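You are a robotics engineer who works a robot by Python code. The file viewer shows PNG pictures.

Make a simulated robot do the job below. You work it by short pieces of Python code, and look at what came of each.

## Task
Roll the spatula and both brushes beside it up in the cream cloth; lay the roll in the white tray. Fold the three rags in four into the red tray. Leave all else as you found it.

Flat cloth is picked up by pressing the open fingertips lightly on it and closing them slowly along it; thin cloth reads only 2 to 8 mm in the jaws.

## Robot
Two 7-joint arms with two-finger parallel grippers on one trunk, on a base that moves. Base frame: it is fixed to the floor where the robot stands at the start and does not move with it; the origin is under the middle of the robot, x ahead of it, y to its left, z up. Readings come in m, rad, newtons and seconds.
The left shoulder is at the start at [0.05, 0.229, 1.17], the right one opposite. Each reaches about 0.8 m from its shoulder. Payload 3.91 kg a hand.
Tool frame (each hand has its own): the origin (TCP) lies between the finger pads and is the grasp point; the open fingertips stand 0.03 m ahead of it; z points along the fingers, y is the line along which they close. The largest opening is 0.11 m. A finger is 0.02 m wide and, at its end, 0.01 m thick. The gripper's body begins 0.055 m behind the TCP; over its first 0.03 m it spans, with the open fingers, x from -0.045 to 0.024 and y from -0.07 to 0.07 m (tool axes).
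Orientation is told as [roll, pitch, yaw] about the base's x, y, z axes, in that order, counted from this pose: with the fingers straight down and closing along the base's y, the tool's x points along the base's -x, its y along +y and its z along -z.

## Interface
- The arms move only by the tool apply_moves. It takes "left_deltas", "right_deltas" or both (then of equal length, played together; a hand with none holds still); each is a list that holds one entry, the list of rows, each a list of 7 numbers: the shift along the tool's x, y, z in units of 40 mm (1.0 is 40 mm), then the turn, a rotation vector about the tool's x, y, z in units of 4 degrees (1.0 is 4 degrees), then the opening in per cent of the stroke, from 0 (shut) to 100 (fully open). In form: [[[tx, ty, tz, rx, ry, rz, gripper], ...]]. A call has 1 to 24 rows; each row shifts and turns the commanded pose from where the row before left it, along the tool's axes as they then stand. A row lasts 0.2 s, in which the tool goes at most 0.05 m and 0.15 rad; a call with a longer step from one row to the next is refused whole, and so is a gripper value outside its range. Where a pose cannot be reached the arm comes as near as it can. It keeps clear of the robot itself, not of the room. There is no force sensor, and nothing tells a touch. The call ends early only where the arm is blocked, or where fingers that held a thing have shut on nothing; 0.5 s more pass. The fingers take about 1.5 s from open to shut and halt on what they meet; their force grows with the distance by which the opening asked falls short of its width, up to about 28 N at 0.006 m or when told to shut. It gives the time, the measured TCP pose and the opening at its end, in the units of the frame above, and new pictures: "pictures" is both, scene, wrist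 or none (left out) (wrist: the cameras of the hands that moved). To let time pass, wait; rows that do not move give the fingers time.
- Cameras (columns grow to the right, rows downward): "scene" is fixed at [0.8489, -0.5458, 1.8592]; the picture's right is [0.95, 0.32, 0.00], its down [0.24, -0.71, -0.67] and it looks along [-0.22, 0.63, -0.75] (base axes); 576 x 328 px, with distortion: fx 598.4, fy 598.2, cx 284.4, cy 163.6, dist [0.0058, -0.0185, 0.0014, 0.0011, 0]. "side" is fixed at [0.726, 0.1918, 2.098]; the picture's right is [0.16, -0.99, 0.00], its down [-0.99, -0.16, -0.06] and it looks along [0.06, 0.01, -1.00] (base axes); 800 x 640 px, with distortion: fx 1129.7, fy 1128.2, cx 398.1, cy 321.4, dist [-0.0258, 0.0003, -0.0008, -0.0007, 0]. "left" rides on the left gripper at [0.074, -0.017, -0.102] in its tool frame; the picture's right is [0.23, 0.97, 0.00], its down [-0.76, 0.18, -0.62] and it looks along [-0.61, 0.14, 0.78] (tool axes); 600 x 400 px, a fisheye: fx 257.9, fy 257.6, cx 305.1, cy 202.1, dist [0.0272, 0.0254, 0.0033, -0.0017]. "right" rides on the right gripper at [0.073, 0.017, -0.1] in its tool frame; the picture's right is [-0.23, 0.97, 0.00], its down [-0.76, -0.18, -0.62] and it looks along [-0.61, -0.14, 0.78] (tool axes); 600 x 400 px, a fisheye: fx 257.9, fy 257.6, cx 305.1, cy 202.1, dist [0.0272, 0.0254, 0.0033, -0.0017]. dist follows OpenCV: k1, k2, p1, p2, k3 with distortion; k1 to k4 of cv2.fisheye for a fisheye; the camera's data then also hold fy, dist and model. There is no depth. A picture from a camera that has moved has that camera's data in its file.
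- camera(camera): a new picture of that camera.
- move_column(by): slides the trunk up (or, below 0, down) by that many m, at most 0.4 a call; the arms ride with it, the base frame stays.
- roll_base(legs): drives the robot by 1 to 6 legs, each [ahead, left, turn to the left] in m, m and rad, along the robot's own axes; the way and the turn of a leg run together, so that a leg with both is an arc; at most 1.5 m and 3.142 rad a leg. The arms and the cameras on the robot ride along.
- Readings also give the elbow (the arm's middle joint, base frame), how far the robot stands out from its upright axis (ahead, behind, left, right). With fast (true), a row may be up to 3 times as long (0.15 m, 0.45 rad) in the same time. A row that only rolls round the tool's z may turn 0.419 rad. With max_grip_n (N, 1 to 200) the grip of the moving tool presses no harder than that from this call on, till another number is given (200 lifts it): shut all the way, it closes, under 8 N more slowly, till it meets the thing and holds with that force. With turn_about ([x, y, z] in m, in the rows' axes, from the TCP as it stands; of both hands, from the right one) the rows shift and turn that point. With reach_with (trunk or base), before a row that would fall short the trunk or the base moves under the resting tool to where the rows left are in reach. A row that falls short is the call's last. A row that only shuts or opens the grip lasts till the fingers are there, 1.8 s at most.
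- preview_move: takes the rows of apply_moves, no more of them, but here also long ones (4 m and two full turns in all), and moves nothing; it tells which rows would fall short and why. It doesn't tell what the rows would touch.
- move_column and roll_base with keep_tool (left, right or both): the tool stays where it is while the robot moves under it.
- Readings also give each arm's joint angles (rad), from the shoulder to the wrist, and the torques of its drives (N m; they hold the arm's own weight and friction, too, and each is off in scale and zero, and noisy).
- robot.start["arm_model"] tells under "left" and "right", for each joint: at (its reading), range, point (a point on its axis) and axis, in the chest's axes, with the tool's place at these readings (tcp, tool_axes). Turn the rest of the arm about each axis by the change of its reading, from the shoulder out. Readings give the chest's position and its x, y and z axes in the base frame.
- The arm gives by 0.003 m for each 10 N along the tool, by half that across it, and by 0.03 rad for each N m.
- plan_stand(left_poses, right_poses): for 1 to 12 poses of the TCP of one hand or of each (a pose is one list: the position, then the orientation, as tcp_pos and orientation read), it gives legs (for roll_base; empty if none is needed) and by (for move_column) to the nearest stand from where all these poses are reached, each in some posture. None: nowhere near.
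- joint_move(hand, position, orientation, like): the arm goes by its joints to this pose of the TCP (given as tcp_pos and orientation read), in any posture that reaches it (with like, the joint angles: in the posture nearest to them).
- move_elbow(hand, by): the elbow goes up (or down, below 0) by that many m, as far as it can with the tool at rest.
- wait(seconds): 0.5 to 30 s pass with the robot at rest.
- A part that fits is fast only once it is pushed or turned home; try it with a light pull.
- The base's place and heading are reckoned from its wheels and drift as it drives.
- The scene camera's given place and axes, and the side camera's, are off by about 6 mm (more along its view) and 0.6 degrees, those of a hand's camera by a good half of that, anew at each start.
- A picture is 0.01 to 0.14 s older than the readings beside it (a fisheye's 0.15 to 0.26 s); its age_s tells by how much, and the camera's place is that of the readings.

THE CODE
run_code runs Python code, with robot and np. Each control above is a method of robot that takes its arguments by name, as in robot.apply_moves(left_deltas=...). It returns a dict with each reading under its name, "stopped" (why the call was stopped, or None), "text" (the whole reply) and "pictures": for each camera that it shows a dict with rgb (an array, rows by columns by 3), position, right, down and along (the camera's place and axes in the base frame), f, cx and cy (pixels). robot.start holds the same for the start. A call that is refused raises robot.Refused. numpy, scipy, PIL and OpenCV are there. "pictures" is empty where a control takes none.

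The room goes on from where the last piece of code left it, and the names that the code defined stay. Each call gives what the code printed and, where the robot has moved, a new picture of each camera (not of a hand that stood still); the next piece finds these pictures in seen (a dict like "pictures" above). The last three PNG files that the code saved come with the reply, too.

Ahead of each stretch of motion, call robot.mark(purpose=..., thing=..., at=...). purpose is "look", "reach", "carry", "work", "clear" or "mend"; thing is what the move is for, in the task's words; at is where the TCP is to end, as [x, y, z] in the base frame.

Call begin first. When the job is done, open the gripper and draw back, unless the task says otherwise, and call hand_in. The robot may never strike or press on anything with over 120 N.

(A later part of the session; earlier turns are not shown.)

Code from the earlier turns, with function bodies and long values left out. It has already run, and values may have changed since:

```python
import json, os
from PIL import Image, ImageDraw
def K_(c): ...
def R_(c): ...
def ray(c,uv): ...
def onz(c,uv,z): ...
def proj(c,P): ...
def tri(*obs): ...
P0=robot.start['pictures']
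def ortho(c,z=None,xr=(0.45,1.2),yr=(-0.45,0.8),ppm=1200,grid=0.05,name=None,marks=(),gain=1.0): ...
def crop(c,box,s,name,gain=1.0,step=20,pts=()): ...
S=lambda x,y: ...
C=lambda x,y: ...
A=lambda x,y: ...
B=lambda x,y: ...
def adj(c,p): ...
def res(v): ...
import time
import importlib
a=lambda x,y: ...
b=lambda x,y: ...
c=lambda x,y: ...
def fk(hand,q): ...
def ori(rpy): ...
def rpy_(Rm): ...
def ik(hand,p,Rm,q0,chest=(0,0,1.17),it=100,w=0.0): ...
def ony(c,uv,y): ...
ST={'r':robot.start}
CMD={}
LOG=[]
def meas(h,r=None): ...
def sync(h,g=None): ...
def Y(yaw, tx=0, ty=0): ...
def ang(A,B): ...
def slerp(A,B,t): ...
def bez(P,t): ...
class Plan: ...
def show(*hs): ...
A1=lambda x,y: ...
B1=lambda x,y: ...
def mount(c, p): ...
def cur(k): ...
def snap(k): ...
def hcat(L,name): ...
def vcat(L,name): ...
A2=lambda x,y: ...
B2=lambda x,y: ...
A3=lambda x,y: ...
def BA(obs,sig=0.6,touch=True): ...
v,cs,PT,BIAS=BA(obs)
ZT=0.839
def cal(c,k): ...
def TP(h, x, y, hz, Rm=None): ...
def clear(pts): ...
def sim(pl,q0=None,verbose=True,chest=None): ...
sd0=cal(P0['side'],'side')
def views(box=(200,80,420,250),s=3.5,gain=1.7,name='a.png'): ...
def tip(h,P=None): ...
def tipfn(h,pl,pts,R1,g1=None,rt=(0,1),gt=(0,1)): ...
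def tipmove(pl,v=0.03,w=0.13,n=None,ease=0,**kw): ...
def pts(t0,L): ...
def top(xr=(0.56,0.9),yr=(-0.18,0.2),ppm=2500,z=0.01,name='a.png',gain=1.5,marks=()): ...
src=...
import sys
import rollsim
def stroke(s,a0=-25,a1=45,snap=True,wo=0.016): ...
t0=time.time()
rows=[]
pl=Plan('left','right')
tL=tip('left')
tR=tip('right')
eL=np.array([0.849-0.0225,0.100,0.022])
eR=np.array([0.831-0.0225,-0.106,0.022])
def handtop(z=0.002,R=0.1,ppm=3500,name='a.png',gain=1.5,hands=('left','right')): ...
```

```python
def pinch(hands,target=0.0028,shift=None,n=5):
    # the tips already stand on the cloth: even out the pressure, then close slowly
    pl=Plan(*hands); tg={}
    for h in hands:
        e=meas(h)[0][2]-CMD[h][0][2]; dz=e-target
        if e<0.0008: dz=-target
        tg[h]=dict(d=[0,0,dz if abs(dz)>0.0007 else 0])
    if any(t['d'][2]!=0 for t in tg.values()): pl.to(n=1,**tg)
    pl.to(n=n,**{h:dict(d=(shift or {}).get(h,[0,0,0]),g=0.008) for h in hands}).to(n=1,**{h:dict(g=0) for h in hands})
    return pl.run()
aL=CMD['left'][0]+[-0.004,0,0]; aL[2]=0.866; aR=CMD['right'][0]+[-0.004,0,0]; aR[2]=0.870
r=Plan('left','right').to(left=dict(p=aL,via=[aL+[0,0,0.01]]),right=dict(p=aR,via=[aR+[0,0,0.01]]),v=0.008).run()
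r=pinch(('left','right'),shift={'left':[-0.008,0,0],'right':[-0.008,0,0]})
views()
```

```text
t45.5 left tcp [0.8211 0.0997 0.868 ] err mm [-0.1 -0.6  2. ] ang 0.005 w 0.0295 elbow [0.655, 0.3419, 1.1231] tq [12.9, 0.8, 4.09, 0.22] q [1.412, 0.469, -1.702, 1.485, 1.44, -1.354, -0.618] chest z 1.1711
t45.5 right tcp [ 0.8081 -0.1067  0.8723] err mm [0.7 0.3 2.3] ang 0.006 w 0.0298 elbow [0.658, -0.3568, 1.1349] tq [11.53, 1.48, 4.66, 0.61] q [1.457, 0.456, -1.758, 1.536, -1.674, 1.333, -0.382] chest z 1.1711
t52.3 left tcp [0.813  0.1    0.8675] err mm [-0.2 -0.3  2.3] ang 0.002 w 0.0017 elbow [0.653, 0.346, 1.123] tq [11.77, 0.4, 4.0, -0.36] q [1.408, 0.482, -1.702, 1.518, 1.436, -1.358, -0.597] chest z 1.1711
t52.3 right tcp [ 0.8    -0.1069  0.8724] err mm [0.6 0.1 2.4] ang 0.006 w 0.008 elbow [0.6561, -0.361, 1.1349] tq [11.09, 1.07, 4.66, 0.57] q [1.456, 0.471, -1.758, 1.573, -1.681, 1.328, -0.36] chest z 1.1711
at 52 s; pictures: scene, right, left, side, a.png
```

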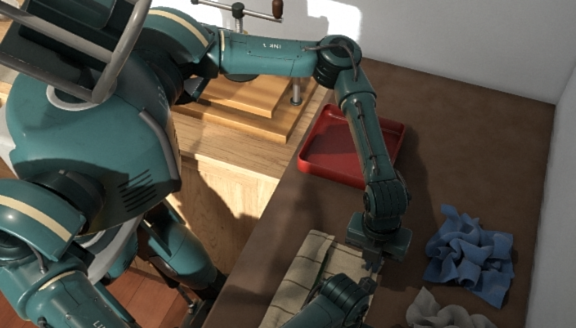

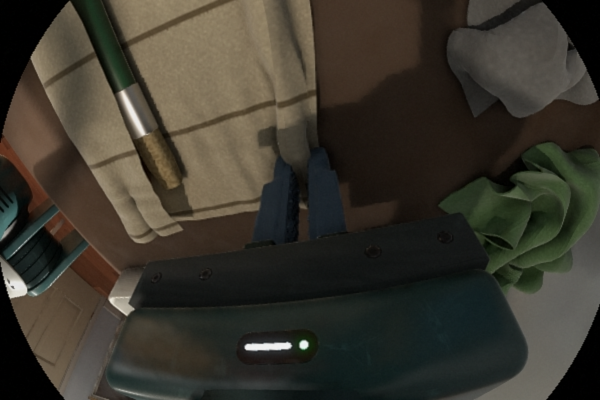

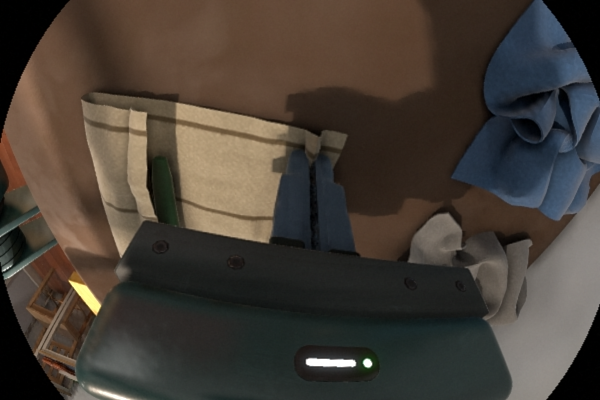

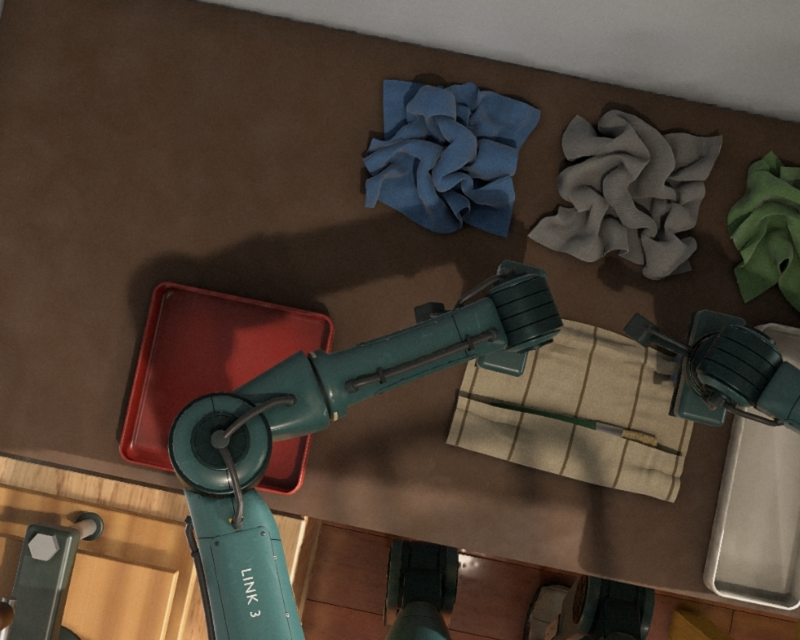

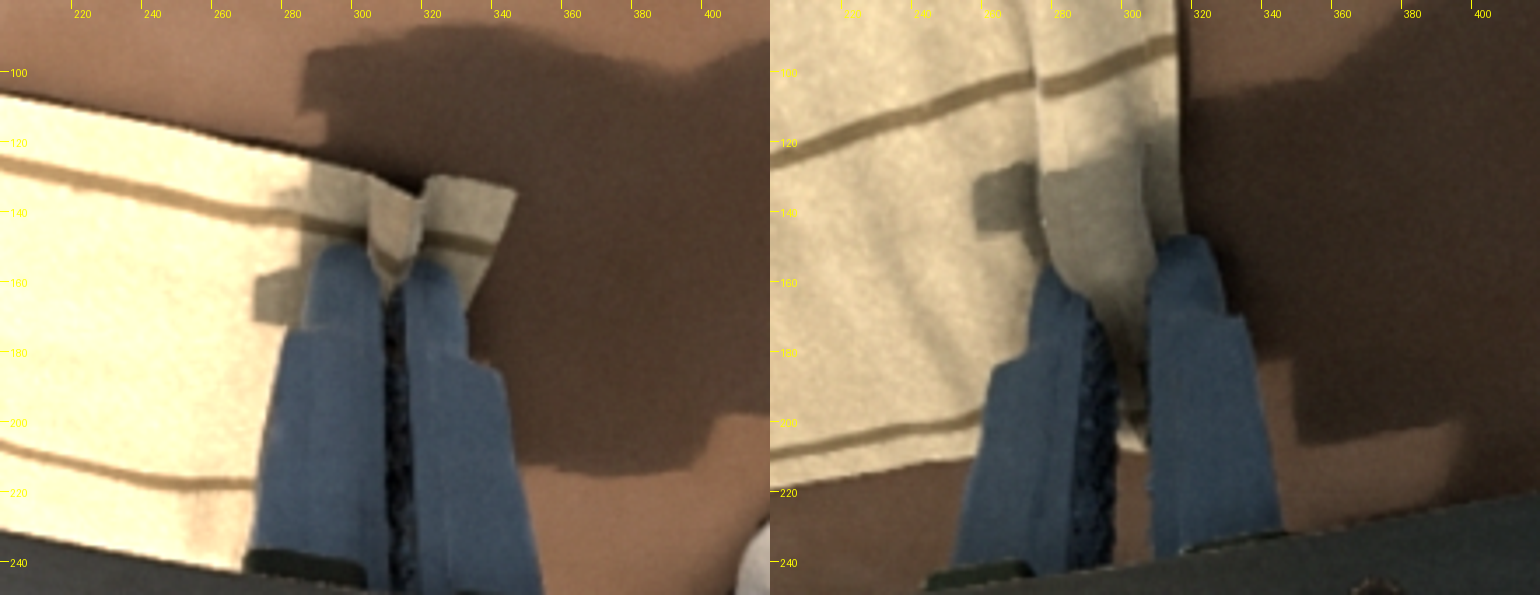

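```python
print(LOG[-1]['text'][:900]); r_=robot.camera(camera='right'); print(r_['text']); print(CMD['right'][2])
crop(cal(r_['pictures']['right'],'right'),(250,110,350,230),8,'a.png',gain=2.2)
```

```text
t: 52.3
left_tcp_pos: [0.813, 0.1, 0.8675]
left_orientation: [0.001, -0.002, -1.658]
left_width: 0.0017
left_joint angles: [1.408, 0.482, -1.702, 1.518, 1.436, -1.358, -0.597]
left_joint torques: [11.77, 0.4, 4.0, -0.36, -0.11, -0.12, 0.04]
left_elbow: [0.653, 0.346, 1.123]
right_tcp_pos: [0.8, -0.1069, 0.8724]
right_orientation: [0.005, 0.004, -1.658]
right_width: 0.008
right_joint angles: [1.456, 0.471, -1.758, 1.573, -1.681, 1.328, -0.36]
right_joint torques: [11.09, 1.07, 4.66, 0.57, 0.02, 0.25, 0.04]
right_elbow: [0.6561, -0.361, 1.1349]
left joints allow a turn about the tool's z of: [2.269, -3.665]
right joints allow a turn about the tool's z of: [3.316, -2.618]
trunk travel left (down, up): [-0.391, 0.112]
robot x, y, heading: [0.3238, -0.0104, -0.004]
stands out: [0.55, 0.3, 0.42, 0.42]
chest position: [0.3226, -0.0088, 1.1711]
chest axes: [[1.0, -0.0005, 0.0006], [0.0005, 1.0, 
taken
0.0
at 52 s; pictures: a.png
```

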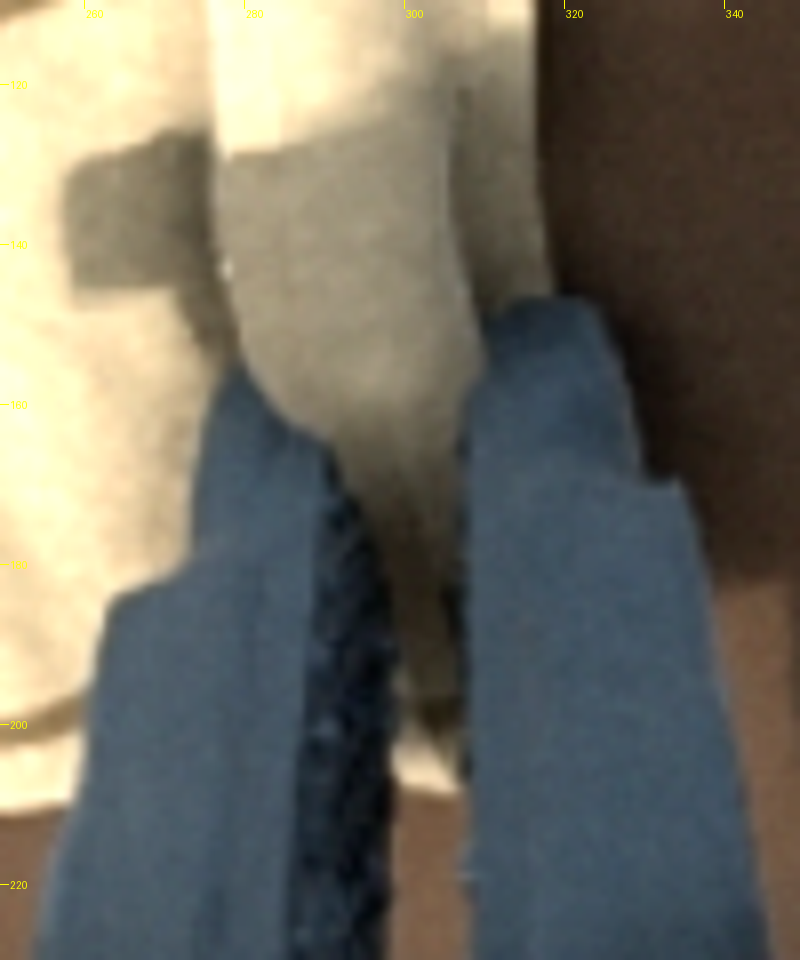

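```python
def arcfn(h,pl,end,H,R1,p=1.0,rt=(0.2,0.9)):
    P=pl.cur(h); t0=tip(h,P); t0[2]=max(t0[2],0.0); Ra=P[1]; g=P[2]; end=np.array(end,float)
    def F(t):
        s_=(1-np.cos(np.pi*t))/2; q=t0+(end-t0)*s_; q[2]+=H*np.sin(np.pi*t)**p
        Rm=slerp(Ra,R1,np.clip((t-rt[0])/(rt[1]-rt[0]),0,1)); return TP(h,*q,Rm),Rm,g
    return F
robot.mark(purpose='work',thing='cream cloth: wind the long end round the tools',at=[0.64,0.11,0.89])
pl=Plan('left','right')
pl.fn({'left':arcfn('left',pl,[0.648,0.114,0.027],0.066,Y(-95,ty=-15)),'right':arcfn('right',pl,[0.639,-0.093,0.027],0.063,Y(-95,ty=-15))},v=0.018,w=0.08,ease=0.5)
_=sim(pl); pl.preview()
r=pl.run()
views(box=(200,0,500,260),s=2.6)
top(xr=(0.58,0.78),ppm=4000,z=0.02,name='b.png')
```

```text
left ik err 0.0001 joint margin 0.11 press clearance 0.108 end q [ 1.42  0.72 -1.84  2.4   0.96 -1.46  0.1 ] elbow [0.6157 0.4091 1.1292]
right ik err 0.0001 joint margin 0.15 press clearance 9.000 end q [ 1.5   0.54 -1.88  2.35 -2.12  1.45  0.41] elbow [ 0.6469 -0.381   1.1452]
15 rows; preview (every 1): every row is in reach
t55.8 left tcp [0.6389 0.1142 0.8917] err mm [-0.  -0.1 -0.2] ang 0.002 w 0.0017 elbow [0.6181, 0.408, 1.1321] tq [9.26, 1.31, 3.77, 1.16] q [1.449, 0.712, -1.852, 2.402, 0.976, -1.449, 0.112] chest z 1.168
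t55.8 right tcp [ 0.6347 -0.0938  0.8983] err mm [0.5 0.2 1.2] ang 0.006 w 0.008 elbow [0.6484, -0.382, 1.1471] tq [9.37, 1.82, 4.48, 1.22] q [1.515, 0.541, -1.878, 2.358, -2.101, 1.443, 0.41] chest z 1.168
at 56 s; pictures: scene, right, left, side, a.png, b.png
```

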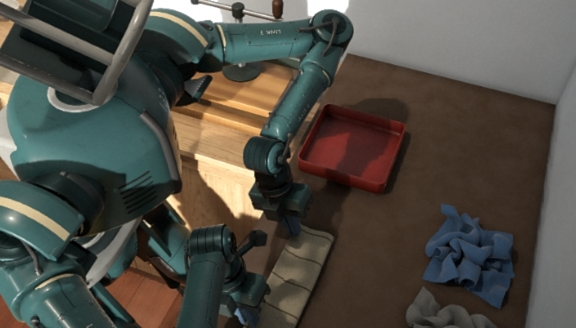

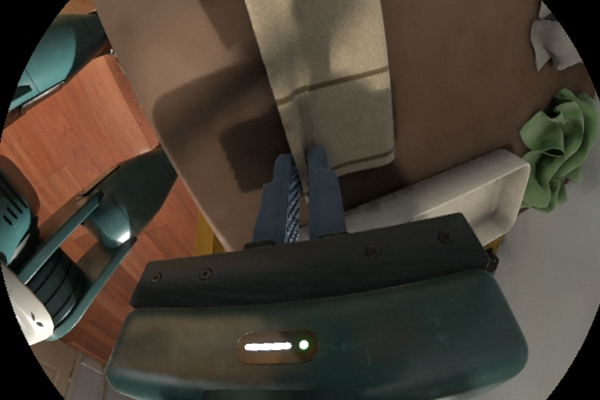

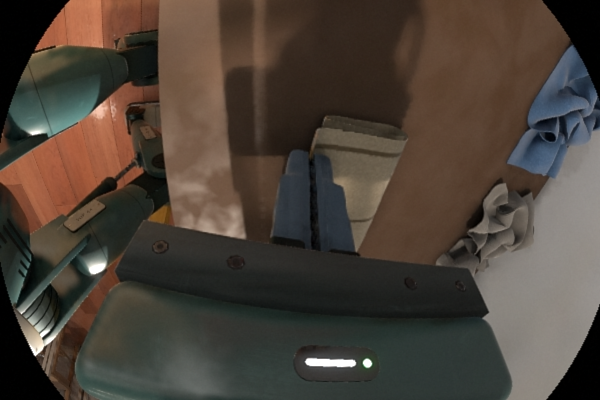

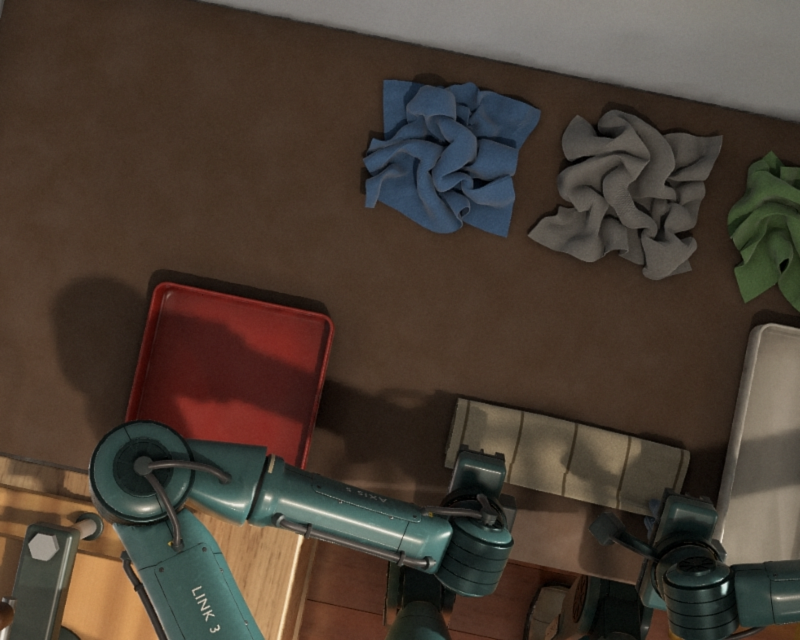

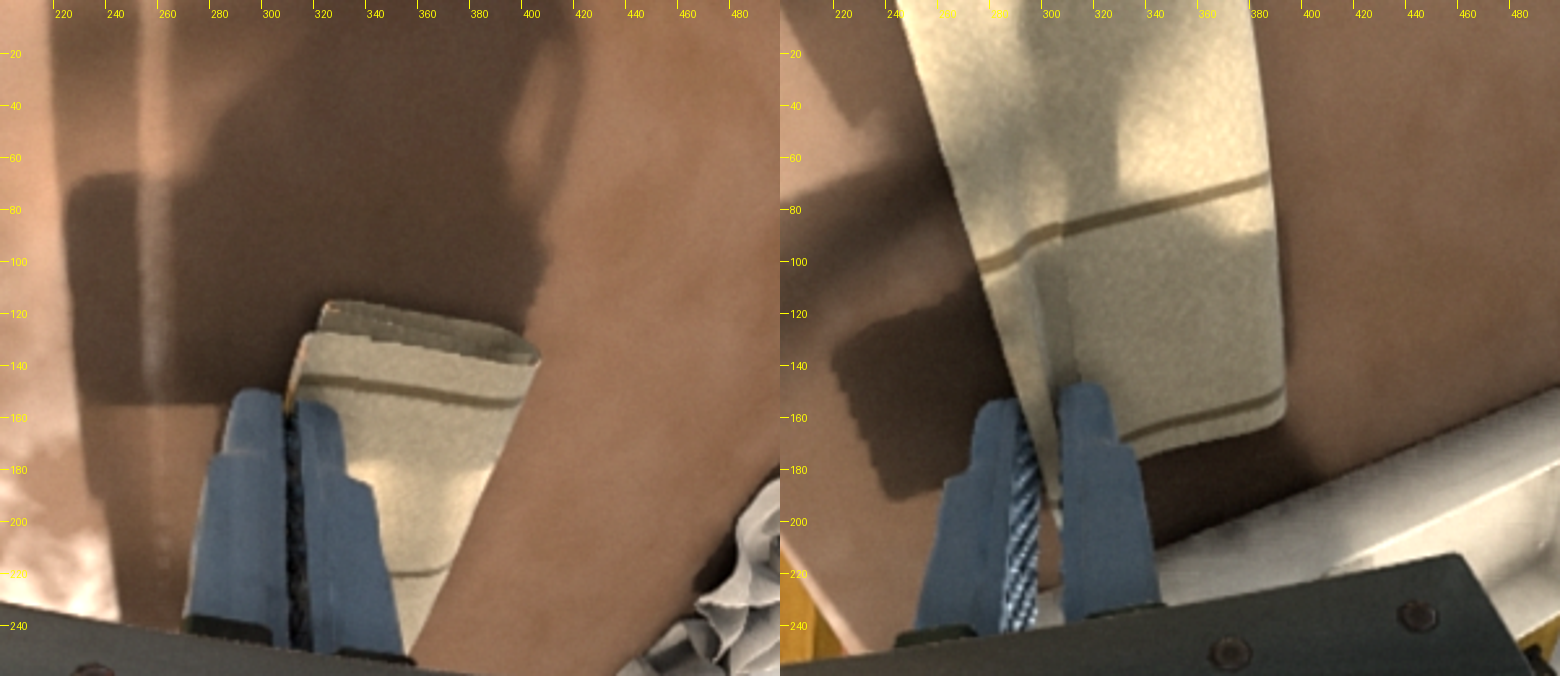

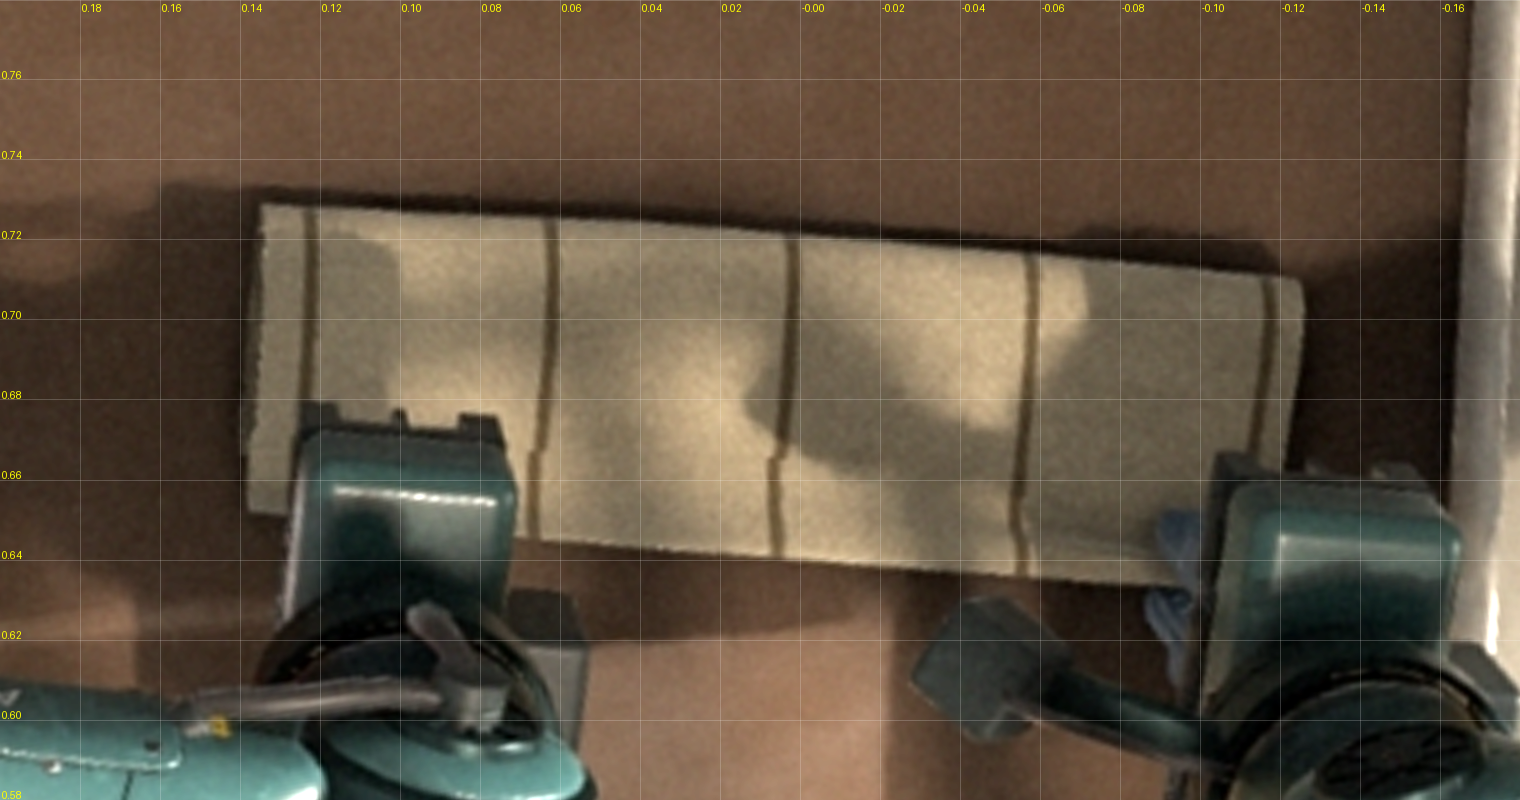

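```python
pl=Plan('left','right').to(left=dict(d=[-0.010,0.001,-0.006]),right=dict(d=[-0.009,0.001,-0.006]),n=3)
r=pl.run()
c_=snap('left'); crop(c_,(270,90,430,200),6,'b.png',gain=2.2)
robot.mark(purpose='clear',thing='cream cloth',at=[0.63,0.11,0.91])
pl=Plan('left','right').to(left=dict(d=[-0.008,0,0.002],g=0.036),right=dict(d=[-0.008,0,0.002],g=0.036),n=3).to(left=dict(d=[-0.004,0,0.028]),right=dict(d=[-0.004,0,0.028]),n=2)
r=pl.run()
views(box=(200,0,500,260),s=2.6)
```

```text
t56.9 left tcp [0.629  0.1155 0.8862] err mm [0.1 0.2 0.3] ang 0.002 w 0.0017 elbow [0.617, 0.408, 1.1269] tq [8.52, 0.76, 3.29, 1.18] q [1.428, 0.712, -1.868, 2.426, 0.942, -1.459, 0.14] chest z 1.168
t56.9 right tcp [ 0.6254 -0.0926  0.8915] err mm [0.2 0.4 0.4] ang 0.004 w 0.008 elbow [0.6492, -0.3769, 1.1399] tq [9.22, 0.9, 4.45, 1.57] q [1.494, 0.527, -1.892, 2.372, -2.131, 1.456, 0.443] chest z 1.168
t58.4 left tcp [0.617  0.1158 0.9157] err mm [ 0.1  0.5 -0.2] ang 0.002 w 0.0359 elbow [0.6179, 0.4092, 1.14] tq [8.11, -0.09, 3.6, 1.09] q [1.478, 0.717, -1.806, 2.498, 1.037, -1.517, 0.171] chest z 1.168
t58.4 right tcp [ 0.6139 -0.0931  0.9214] err mm [ 0.7 -0.1  0.3] ang 0.006 w 0.0357 elbow [0.65, -0.3779, 1.1551] tq [8.68, 0.45, 4.38, 0.84] q [1.543, 0.529, -1.824, 2.438, -2.037, 1.508, 0.473] chest z 1.168
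at 58 s; pictures: scene, right, left, side, b.png, a.png
```

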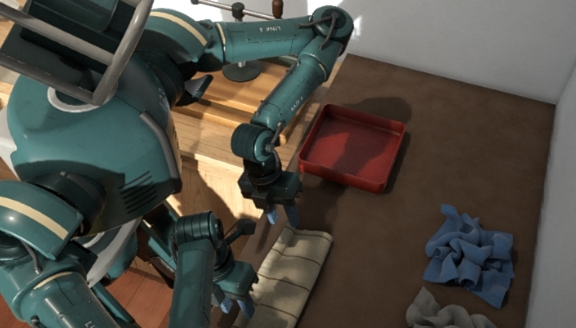

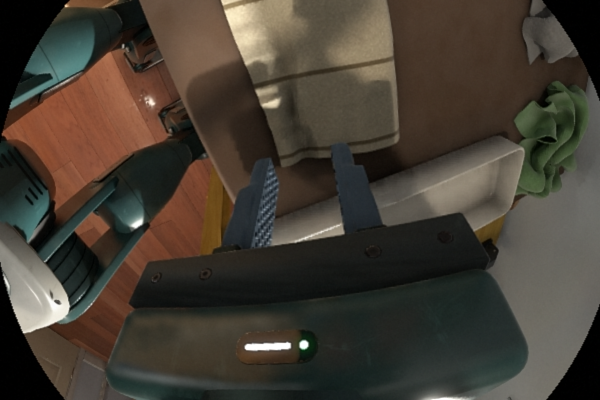

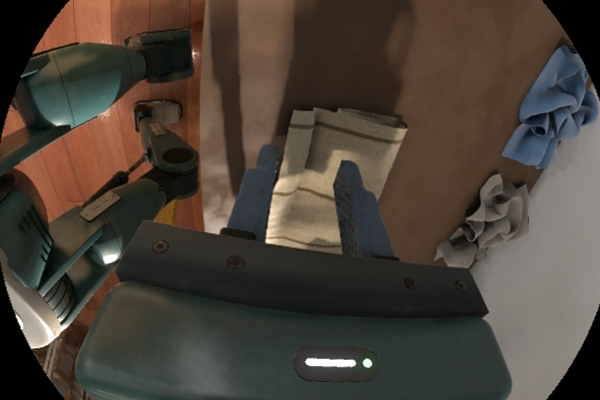

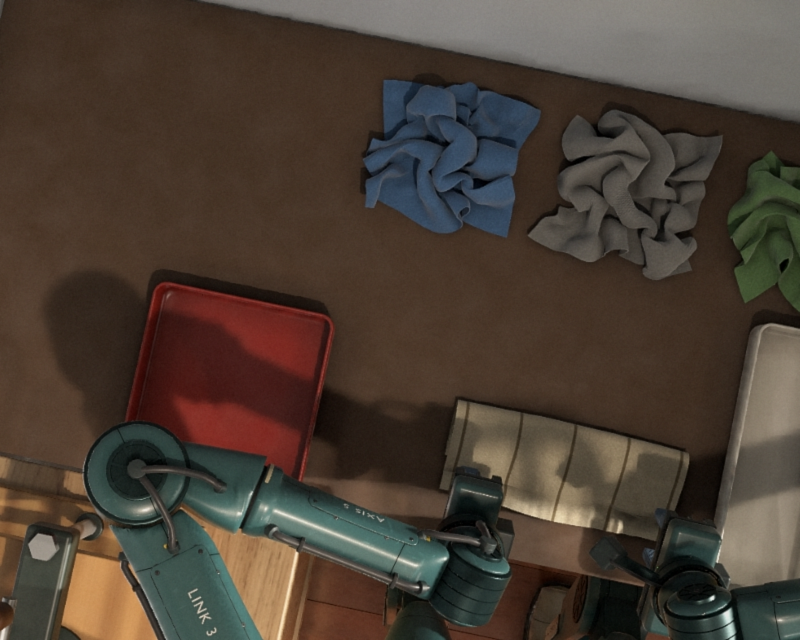

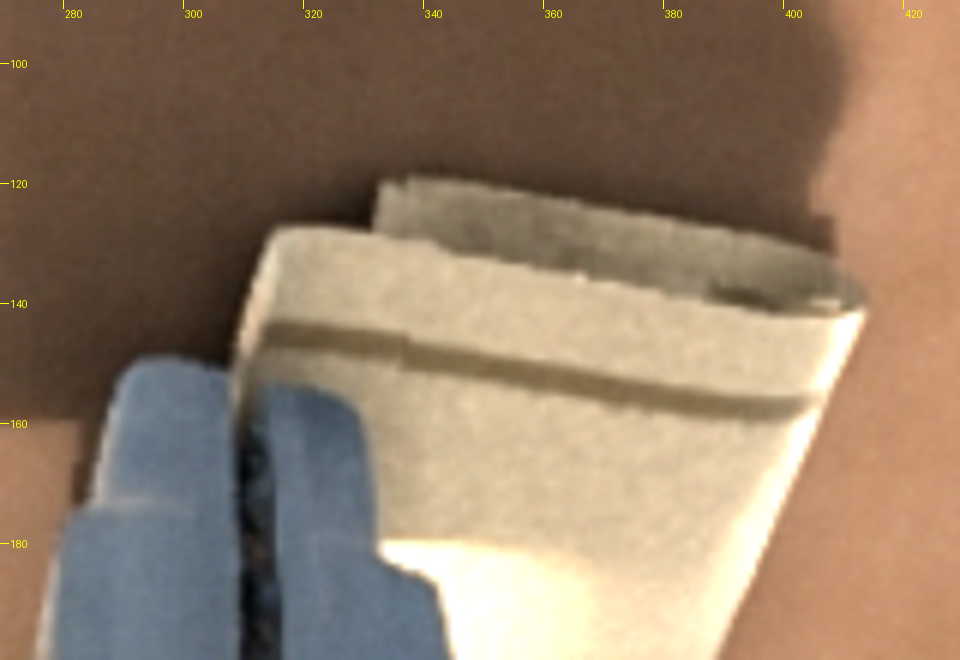

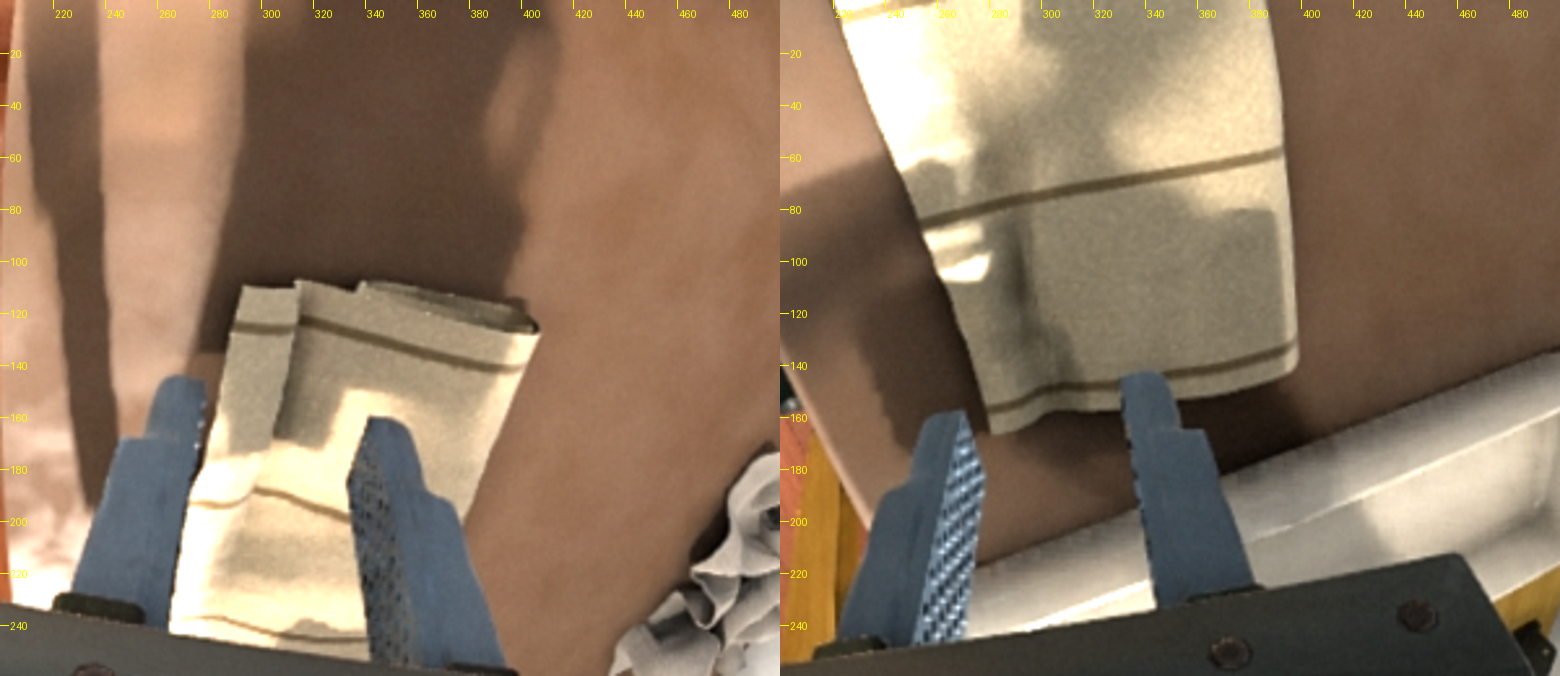

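```python
c_=snap('left'); print('left end: inner fold',onz(c_,(337,108.5),ZT+0.005),'far fold',onz(c_,(407,127),ZT+0.012),'hem',onz(c_,(292.5,109.5),ZT+0.003))
I1=top(xr=(0.54,0.9),yr=(-0.3,0.18),ppm=2500,z=0.012,name='a.png')
r4=[x for x in LOG if x['t']>14][0]
cr=snap('right')
# tray rim from the side and right cameras
I2=crop(P0['side'],(690,310,800,620),3,None,gain=1.3); I3=crop(cr,(260,110,560,260),4,None,gain=1.5)
hcat([I2,I3],'b.png')
print(os.listdir('pics')[:60])
```

```text
left end: inner fold [0.6604 0.1371 0.844 ] far fold [0.7252 0.1298 0.851 ] hem [0.6269 0.1335 0.842 ]
['001_scene.png', '088_left.png', '021_right.json', '090_side.json', '015_scene.json', '020_scene.png', '078_right.png', '077_left.png', '053_scene.png', '025_side.png', '001_right.png', '056_right.png', '028_right.json', '025_left.png', '015_right.json', '083_right.json', '037_side.png', '057_scene.png', '033_side.png', '068_left.json', '044_left.png', '005_right.png', '056_right.json', '041_side.png', '058_right.png', '063_side.json', '063_scene.png', '097_right.png', '063_left.json', '079_left.json', '068_side.png', '084_scene.png', '100_right.png', '068_side.json', '091_left.json', '090_side.png', '097_scene.json', '069_side.png', '079_right.png', '062_right.png', '000_scene.png', '057_side.png', '005_side.png', '053_scene.json', '051_scene.json', '091_side.png', '031_scene.json', '037_side.json', '084_scene.json', '097_left.png', '000_left.json', '045_left.json', '063_left.png', '018_right.png', '072_left.png', '029_scene.png', '057_side.json', '001_right.json', '015_right.png', '025_side.json']
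at 58 s; pictures: a.png, b.png
```

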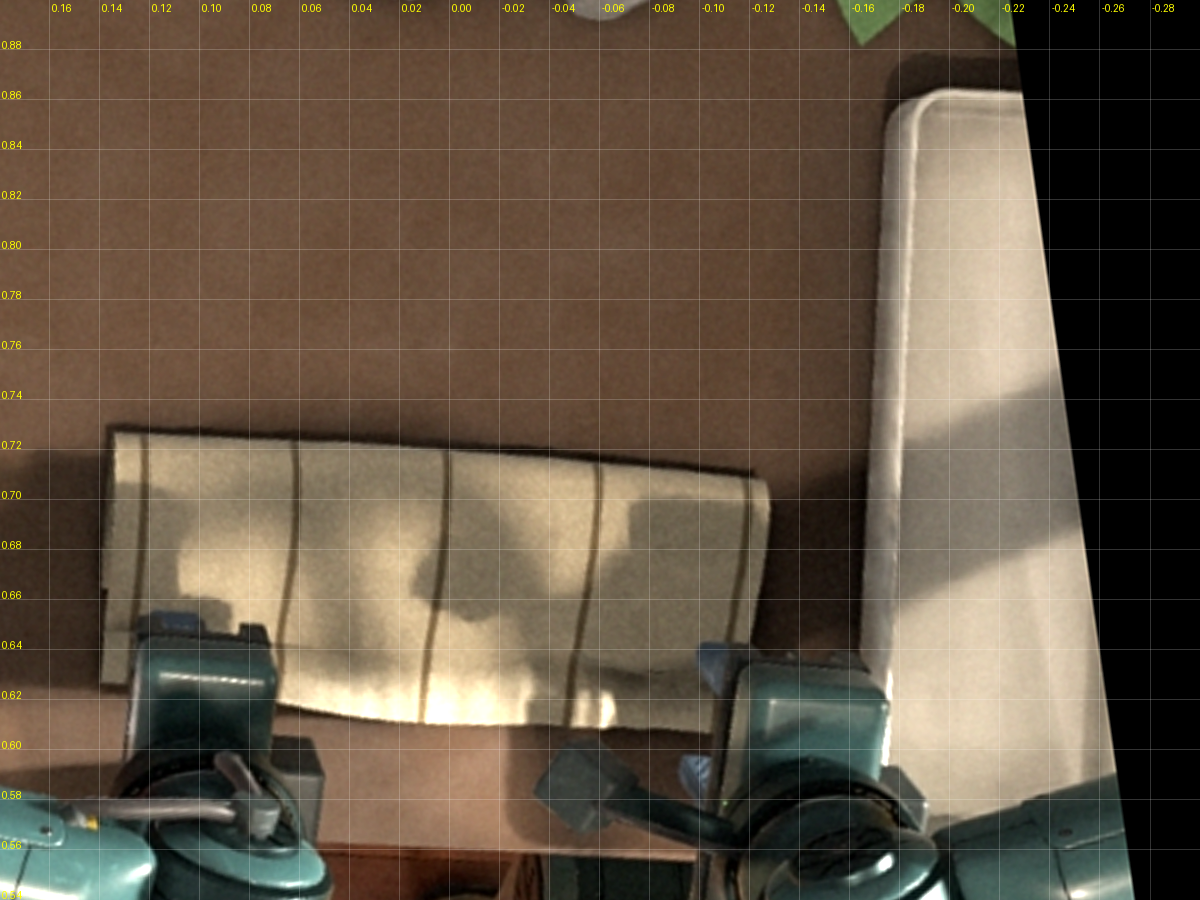

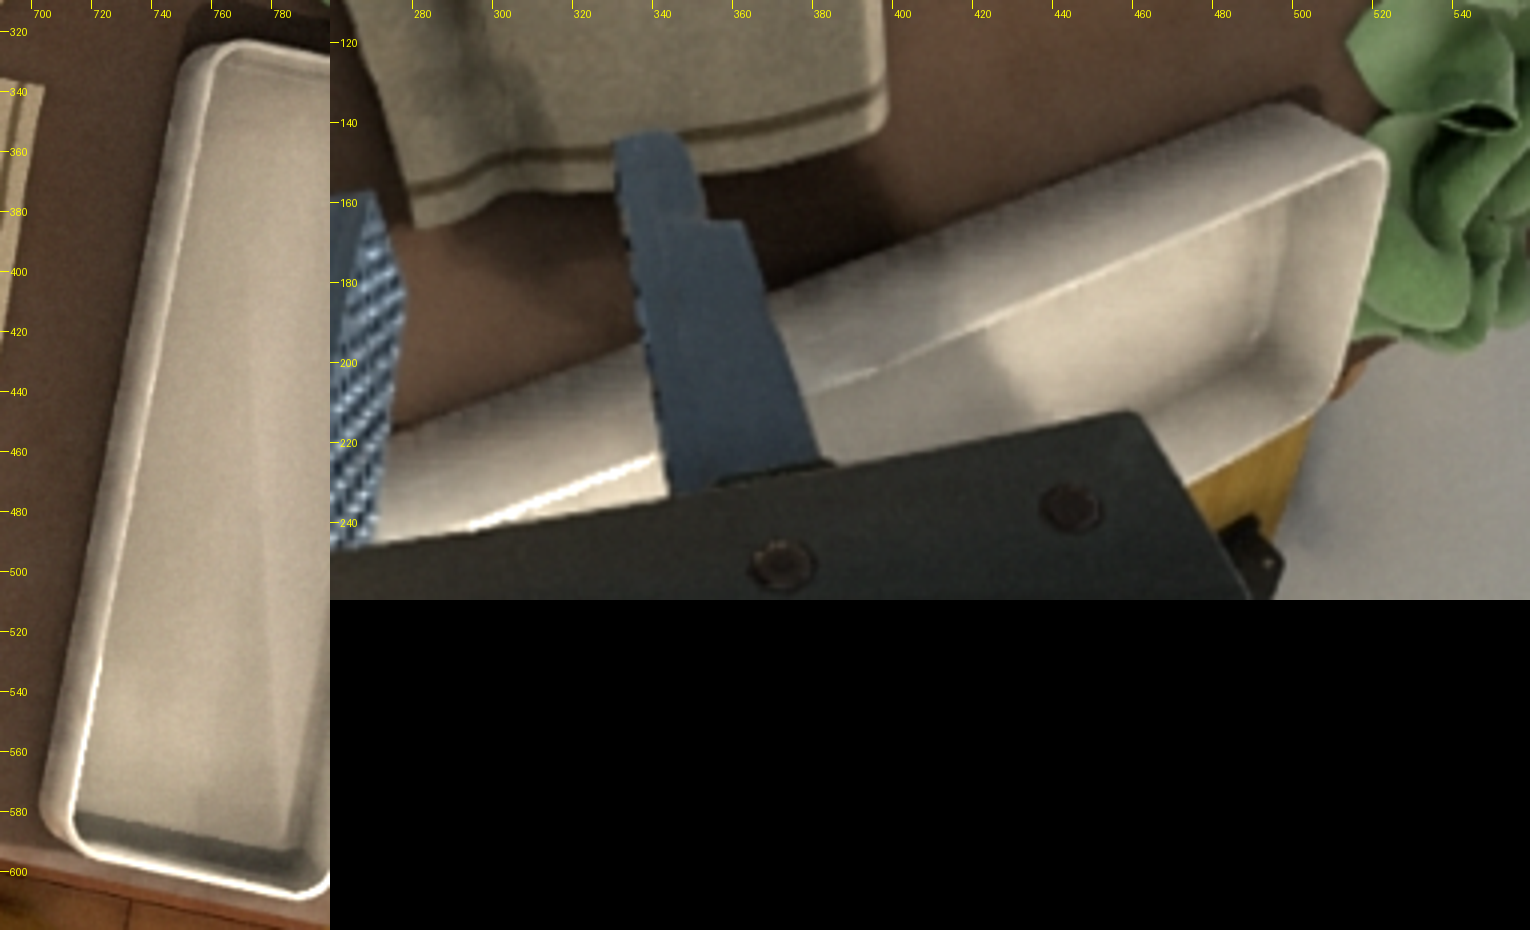

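```python
import glob
def loadpic(f):
    d=json.load(open(f)); c={k:(np.array(x) if isinstance(x,list) else x) for k,x in d.items()}; c['rgb']=np.array(Image.open(f[:-5]+'.png').convert('RGB')); return c
fs=sorted(glob.glob('pics/*_right.json')); print(open(fs[-1]).read()[:500])
cand=[f for f in fs if json.load(open(f))['position'][1]<-0.11]; print(cand)
ct=cal(loadpic(cand[-1]),'right')
L=[]
for z in (0.040,0.046):
    L.append(hcat([ortho(sd0,z=ZT+z,xr=(0.54,0.89),yr=(-0.29,-0.14),ppm=2500,grid=0.02,gain=1.2),ortho(ct,z=ZT+z,xr=(0.54,0.89),yr=(-0.29,-0.14),ppm=2500,grid=0.02,gain=1.4)],'a.png'))
hcat(L,'a.png')
print(tri((sd0,(764,326.5)),(cr,(522.5,149))))
```

```text
{"position": [0.6111, -0.0224, 1.0253], "right": [0.9179, -0.3128, 0.2444], "down": [-0.3966, -0.7455, 0.5358], "along": [0.0145, -0.5886, -0.8082], "f": 257.9, "cx": 305.1, "cy": 202.1, "fy": 257.6, "dist": [0.0272, 0.0254, 0.0033, -0.0017], "model": "fisheye", "age_s": 0.203}
['pics/037_right.json', 'pics/041_right.json', 'pics/045_right.json']
(array([ 0.8569, -0.1809,  0.8755]), [0.0012158714182797458, 0.0012158714182795903])
at 58 s; pictures: a.png
```

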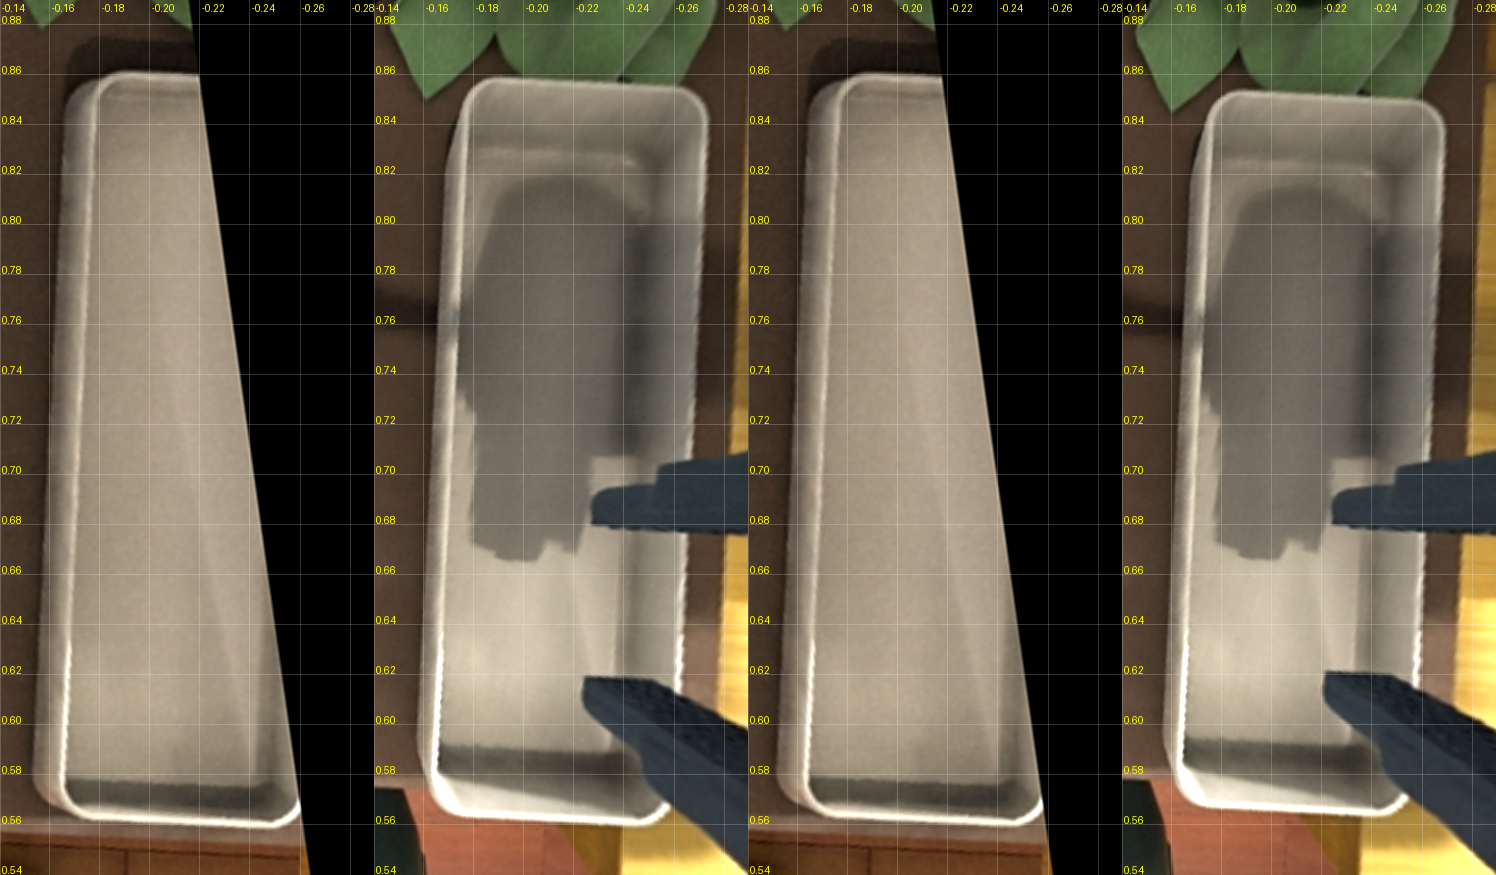

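```python
robot.mark(purpose='reach',thing='the roll',at=[0.688,0.006,0.873])
pl=Plan('left','right'); tL=tip('left'); tR=tip('right')
eL=np.array([0.81,0.225,0.10]); eR=np.array([0.688,0.006,0.03])
tipmove(pl,left=dict(pts=[tL+[0.05,0.05,0.04],eL+[-0.05,0,0.0],eL],R1=Y(-93),g1=0.03),right=dict(pts=[tR+[0.01,0.0,0.02],eR+[0,-0.01,0.04],eR],R1=Y(-94.2),g1=0.078),v=0.032,w=0.12,ease=0.7)
_=sim(pl); pl.preview()
r=pl.run()
handtop(z=0.012,hands=('right',),R=0.12)
```

```text
left ik err 0.0019 joint margin 0.02 press clearance 0.047 end q [ 1.63  0.84 -1.69  1.69  1.6  -1.49 -0.77] elbow [0.5959 0.4366 1.1785]
right ik err 0.0001 joint margin 0.07 press clearance 9.000 end q [ 1.48  0.24 -1.72  1.81 -1.7   1.43  0.1 ] elbow [ 0.6775 -0.2918  1.137 ]
9 rows; preview (every 1): every row is in reach
t60.7 left tcp [0.8089 0.2255 0.9657] err mm [ 0.2  0.2 -0.2] ang 0.005 w 0.03 elbow [0.595, 0.4372, 1.1792] tq [11.76, -0.08, 5.82, -0.92] q [1.623, 0.838, -1.686, 1.686, 1.597, -1.487, -0.775] chest z 1.17
t60.7 right tcp [0.6908 0.0056 0.9015] err mm [-0.1  0.6  0.4] ang 0.003 w 0.0777 elbow [0.6772, -0.291, 1.1361] tq [11.77, 0.92, 5.87, 0.91] q [1.468, 0.236, -1.716, 1.812, -1.712, 1.433, 0.098] chest z 1.17
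at 61 s; pictures: scene, right, left, side, a.png
```

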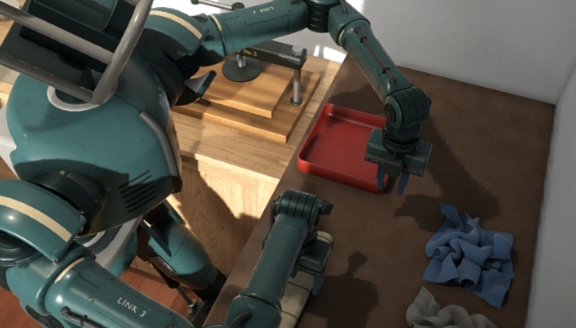

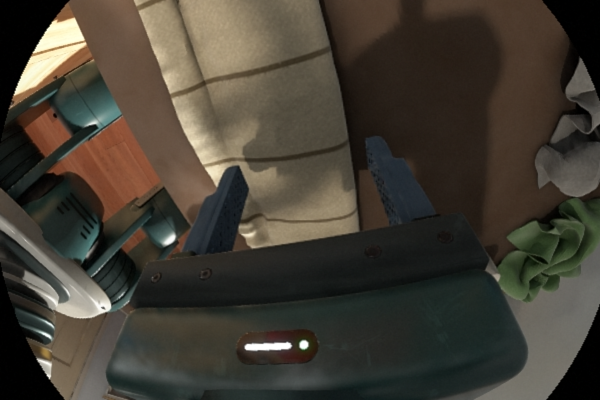

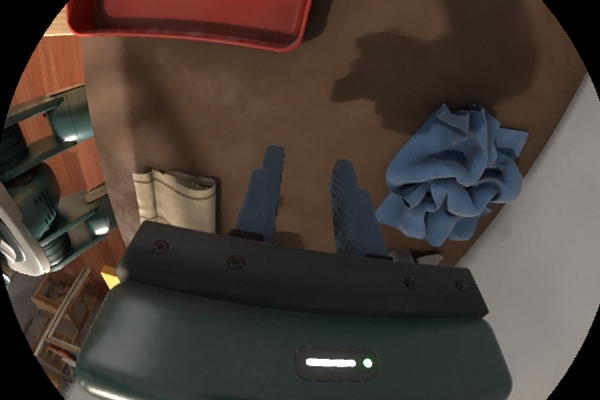

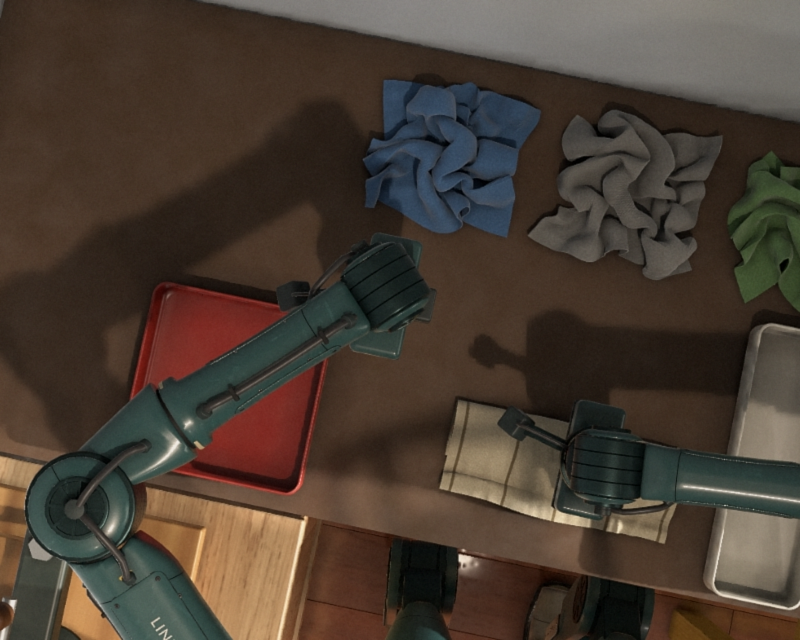

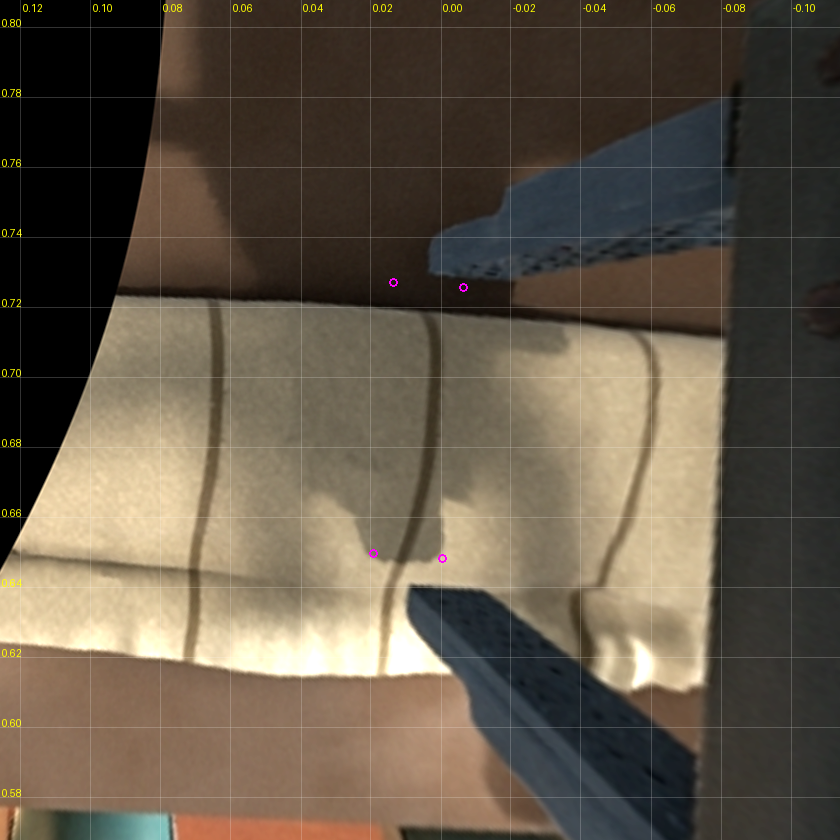

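```python
hcat([crop(snap('side'),(560,470,720,570),6,None,gain=1.5),crop(snap('right'),(170,130,320,260),5,None,gain=1.8)],'a.png')
```

```text
at 61 s; pictures: a.png
```

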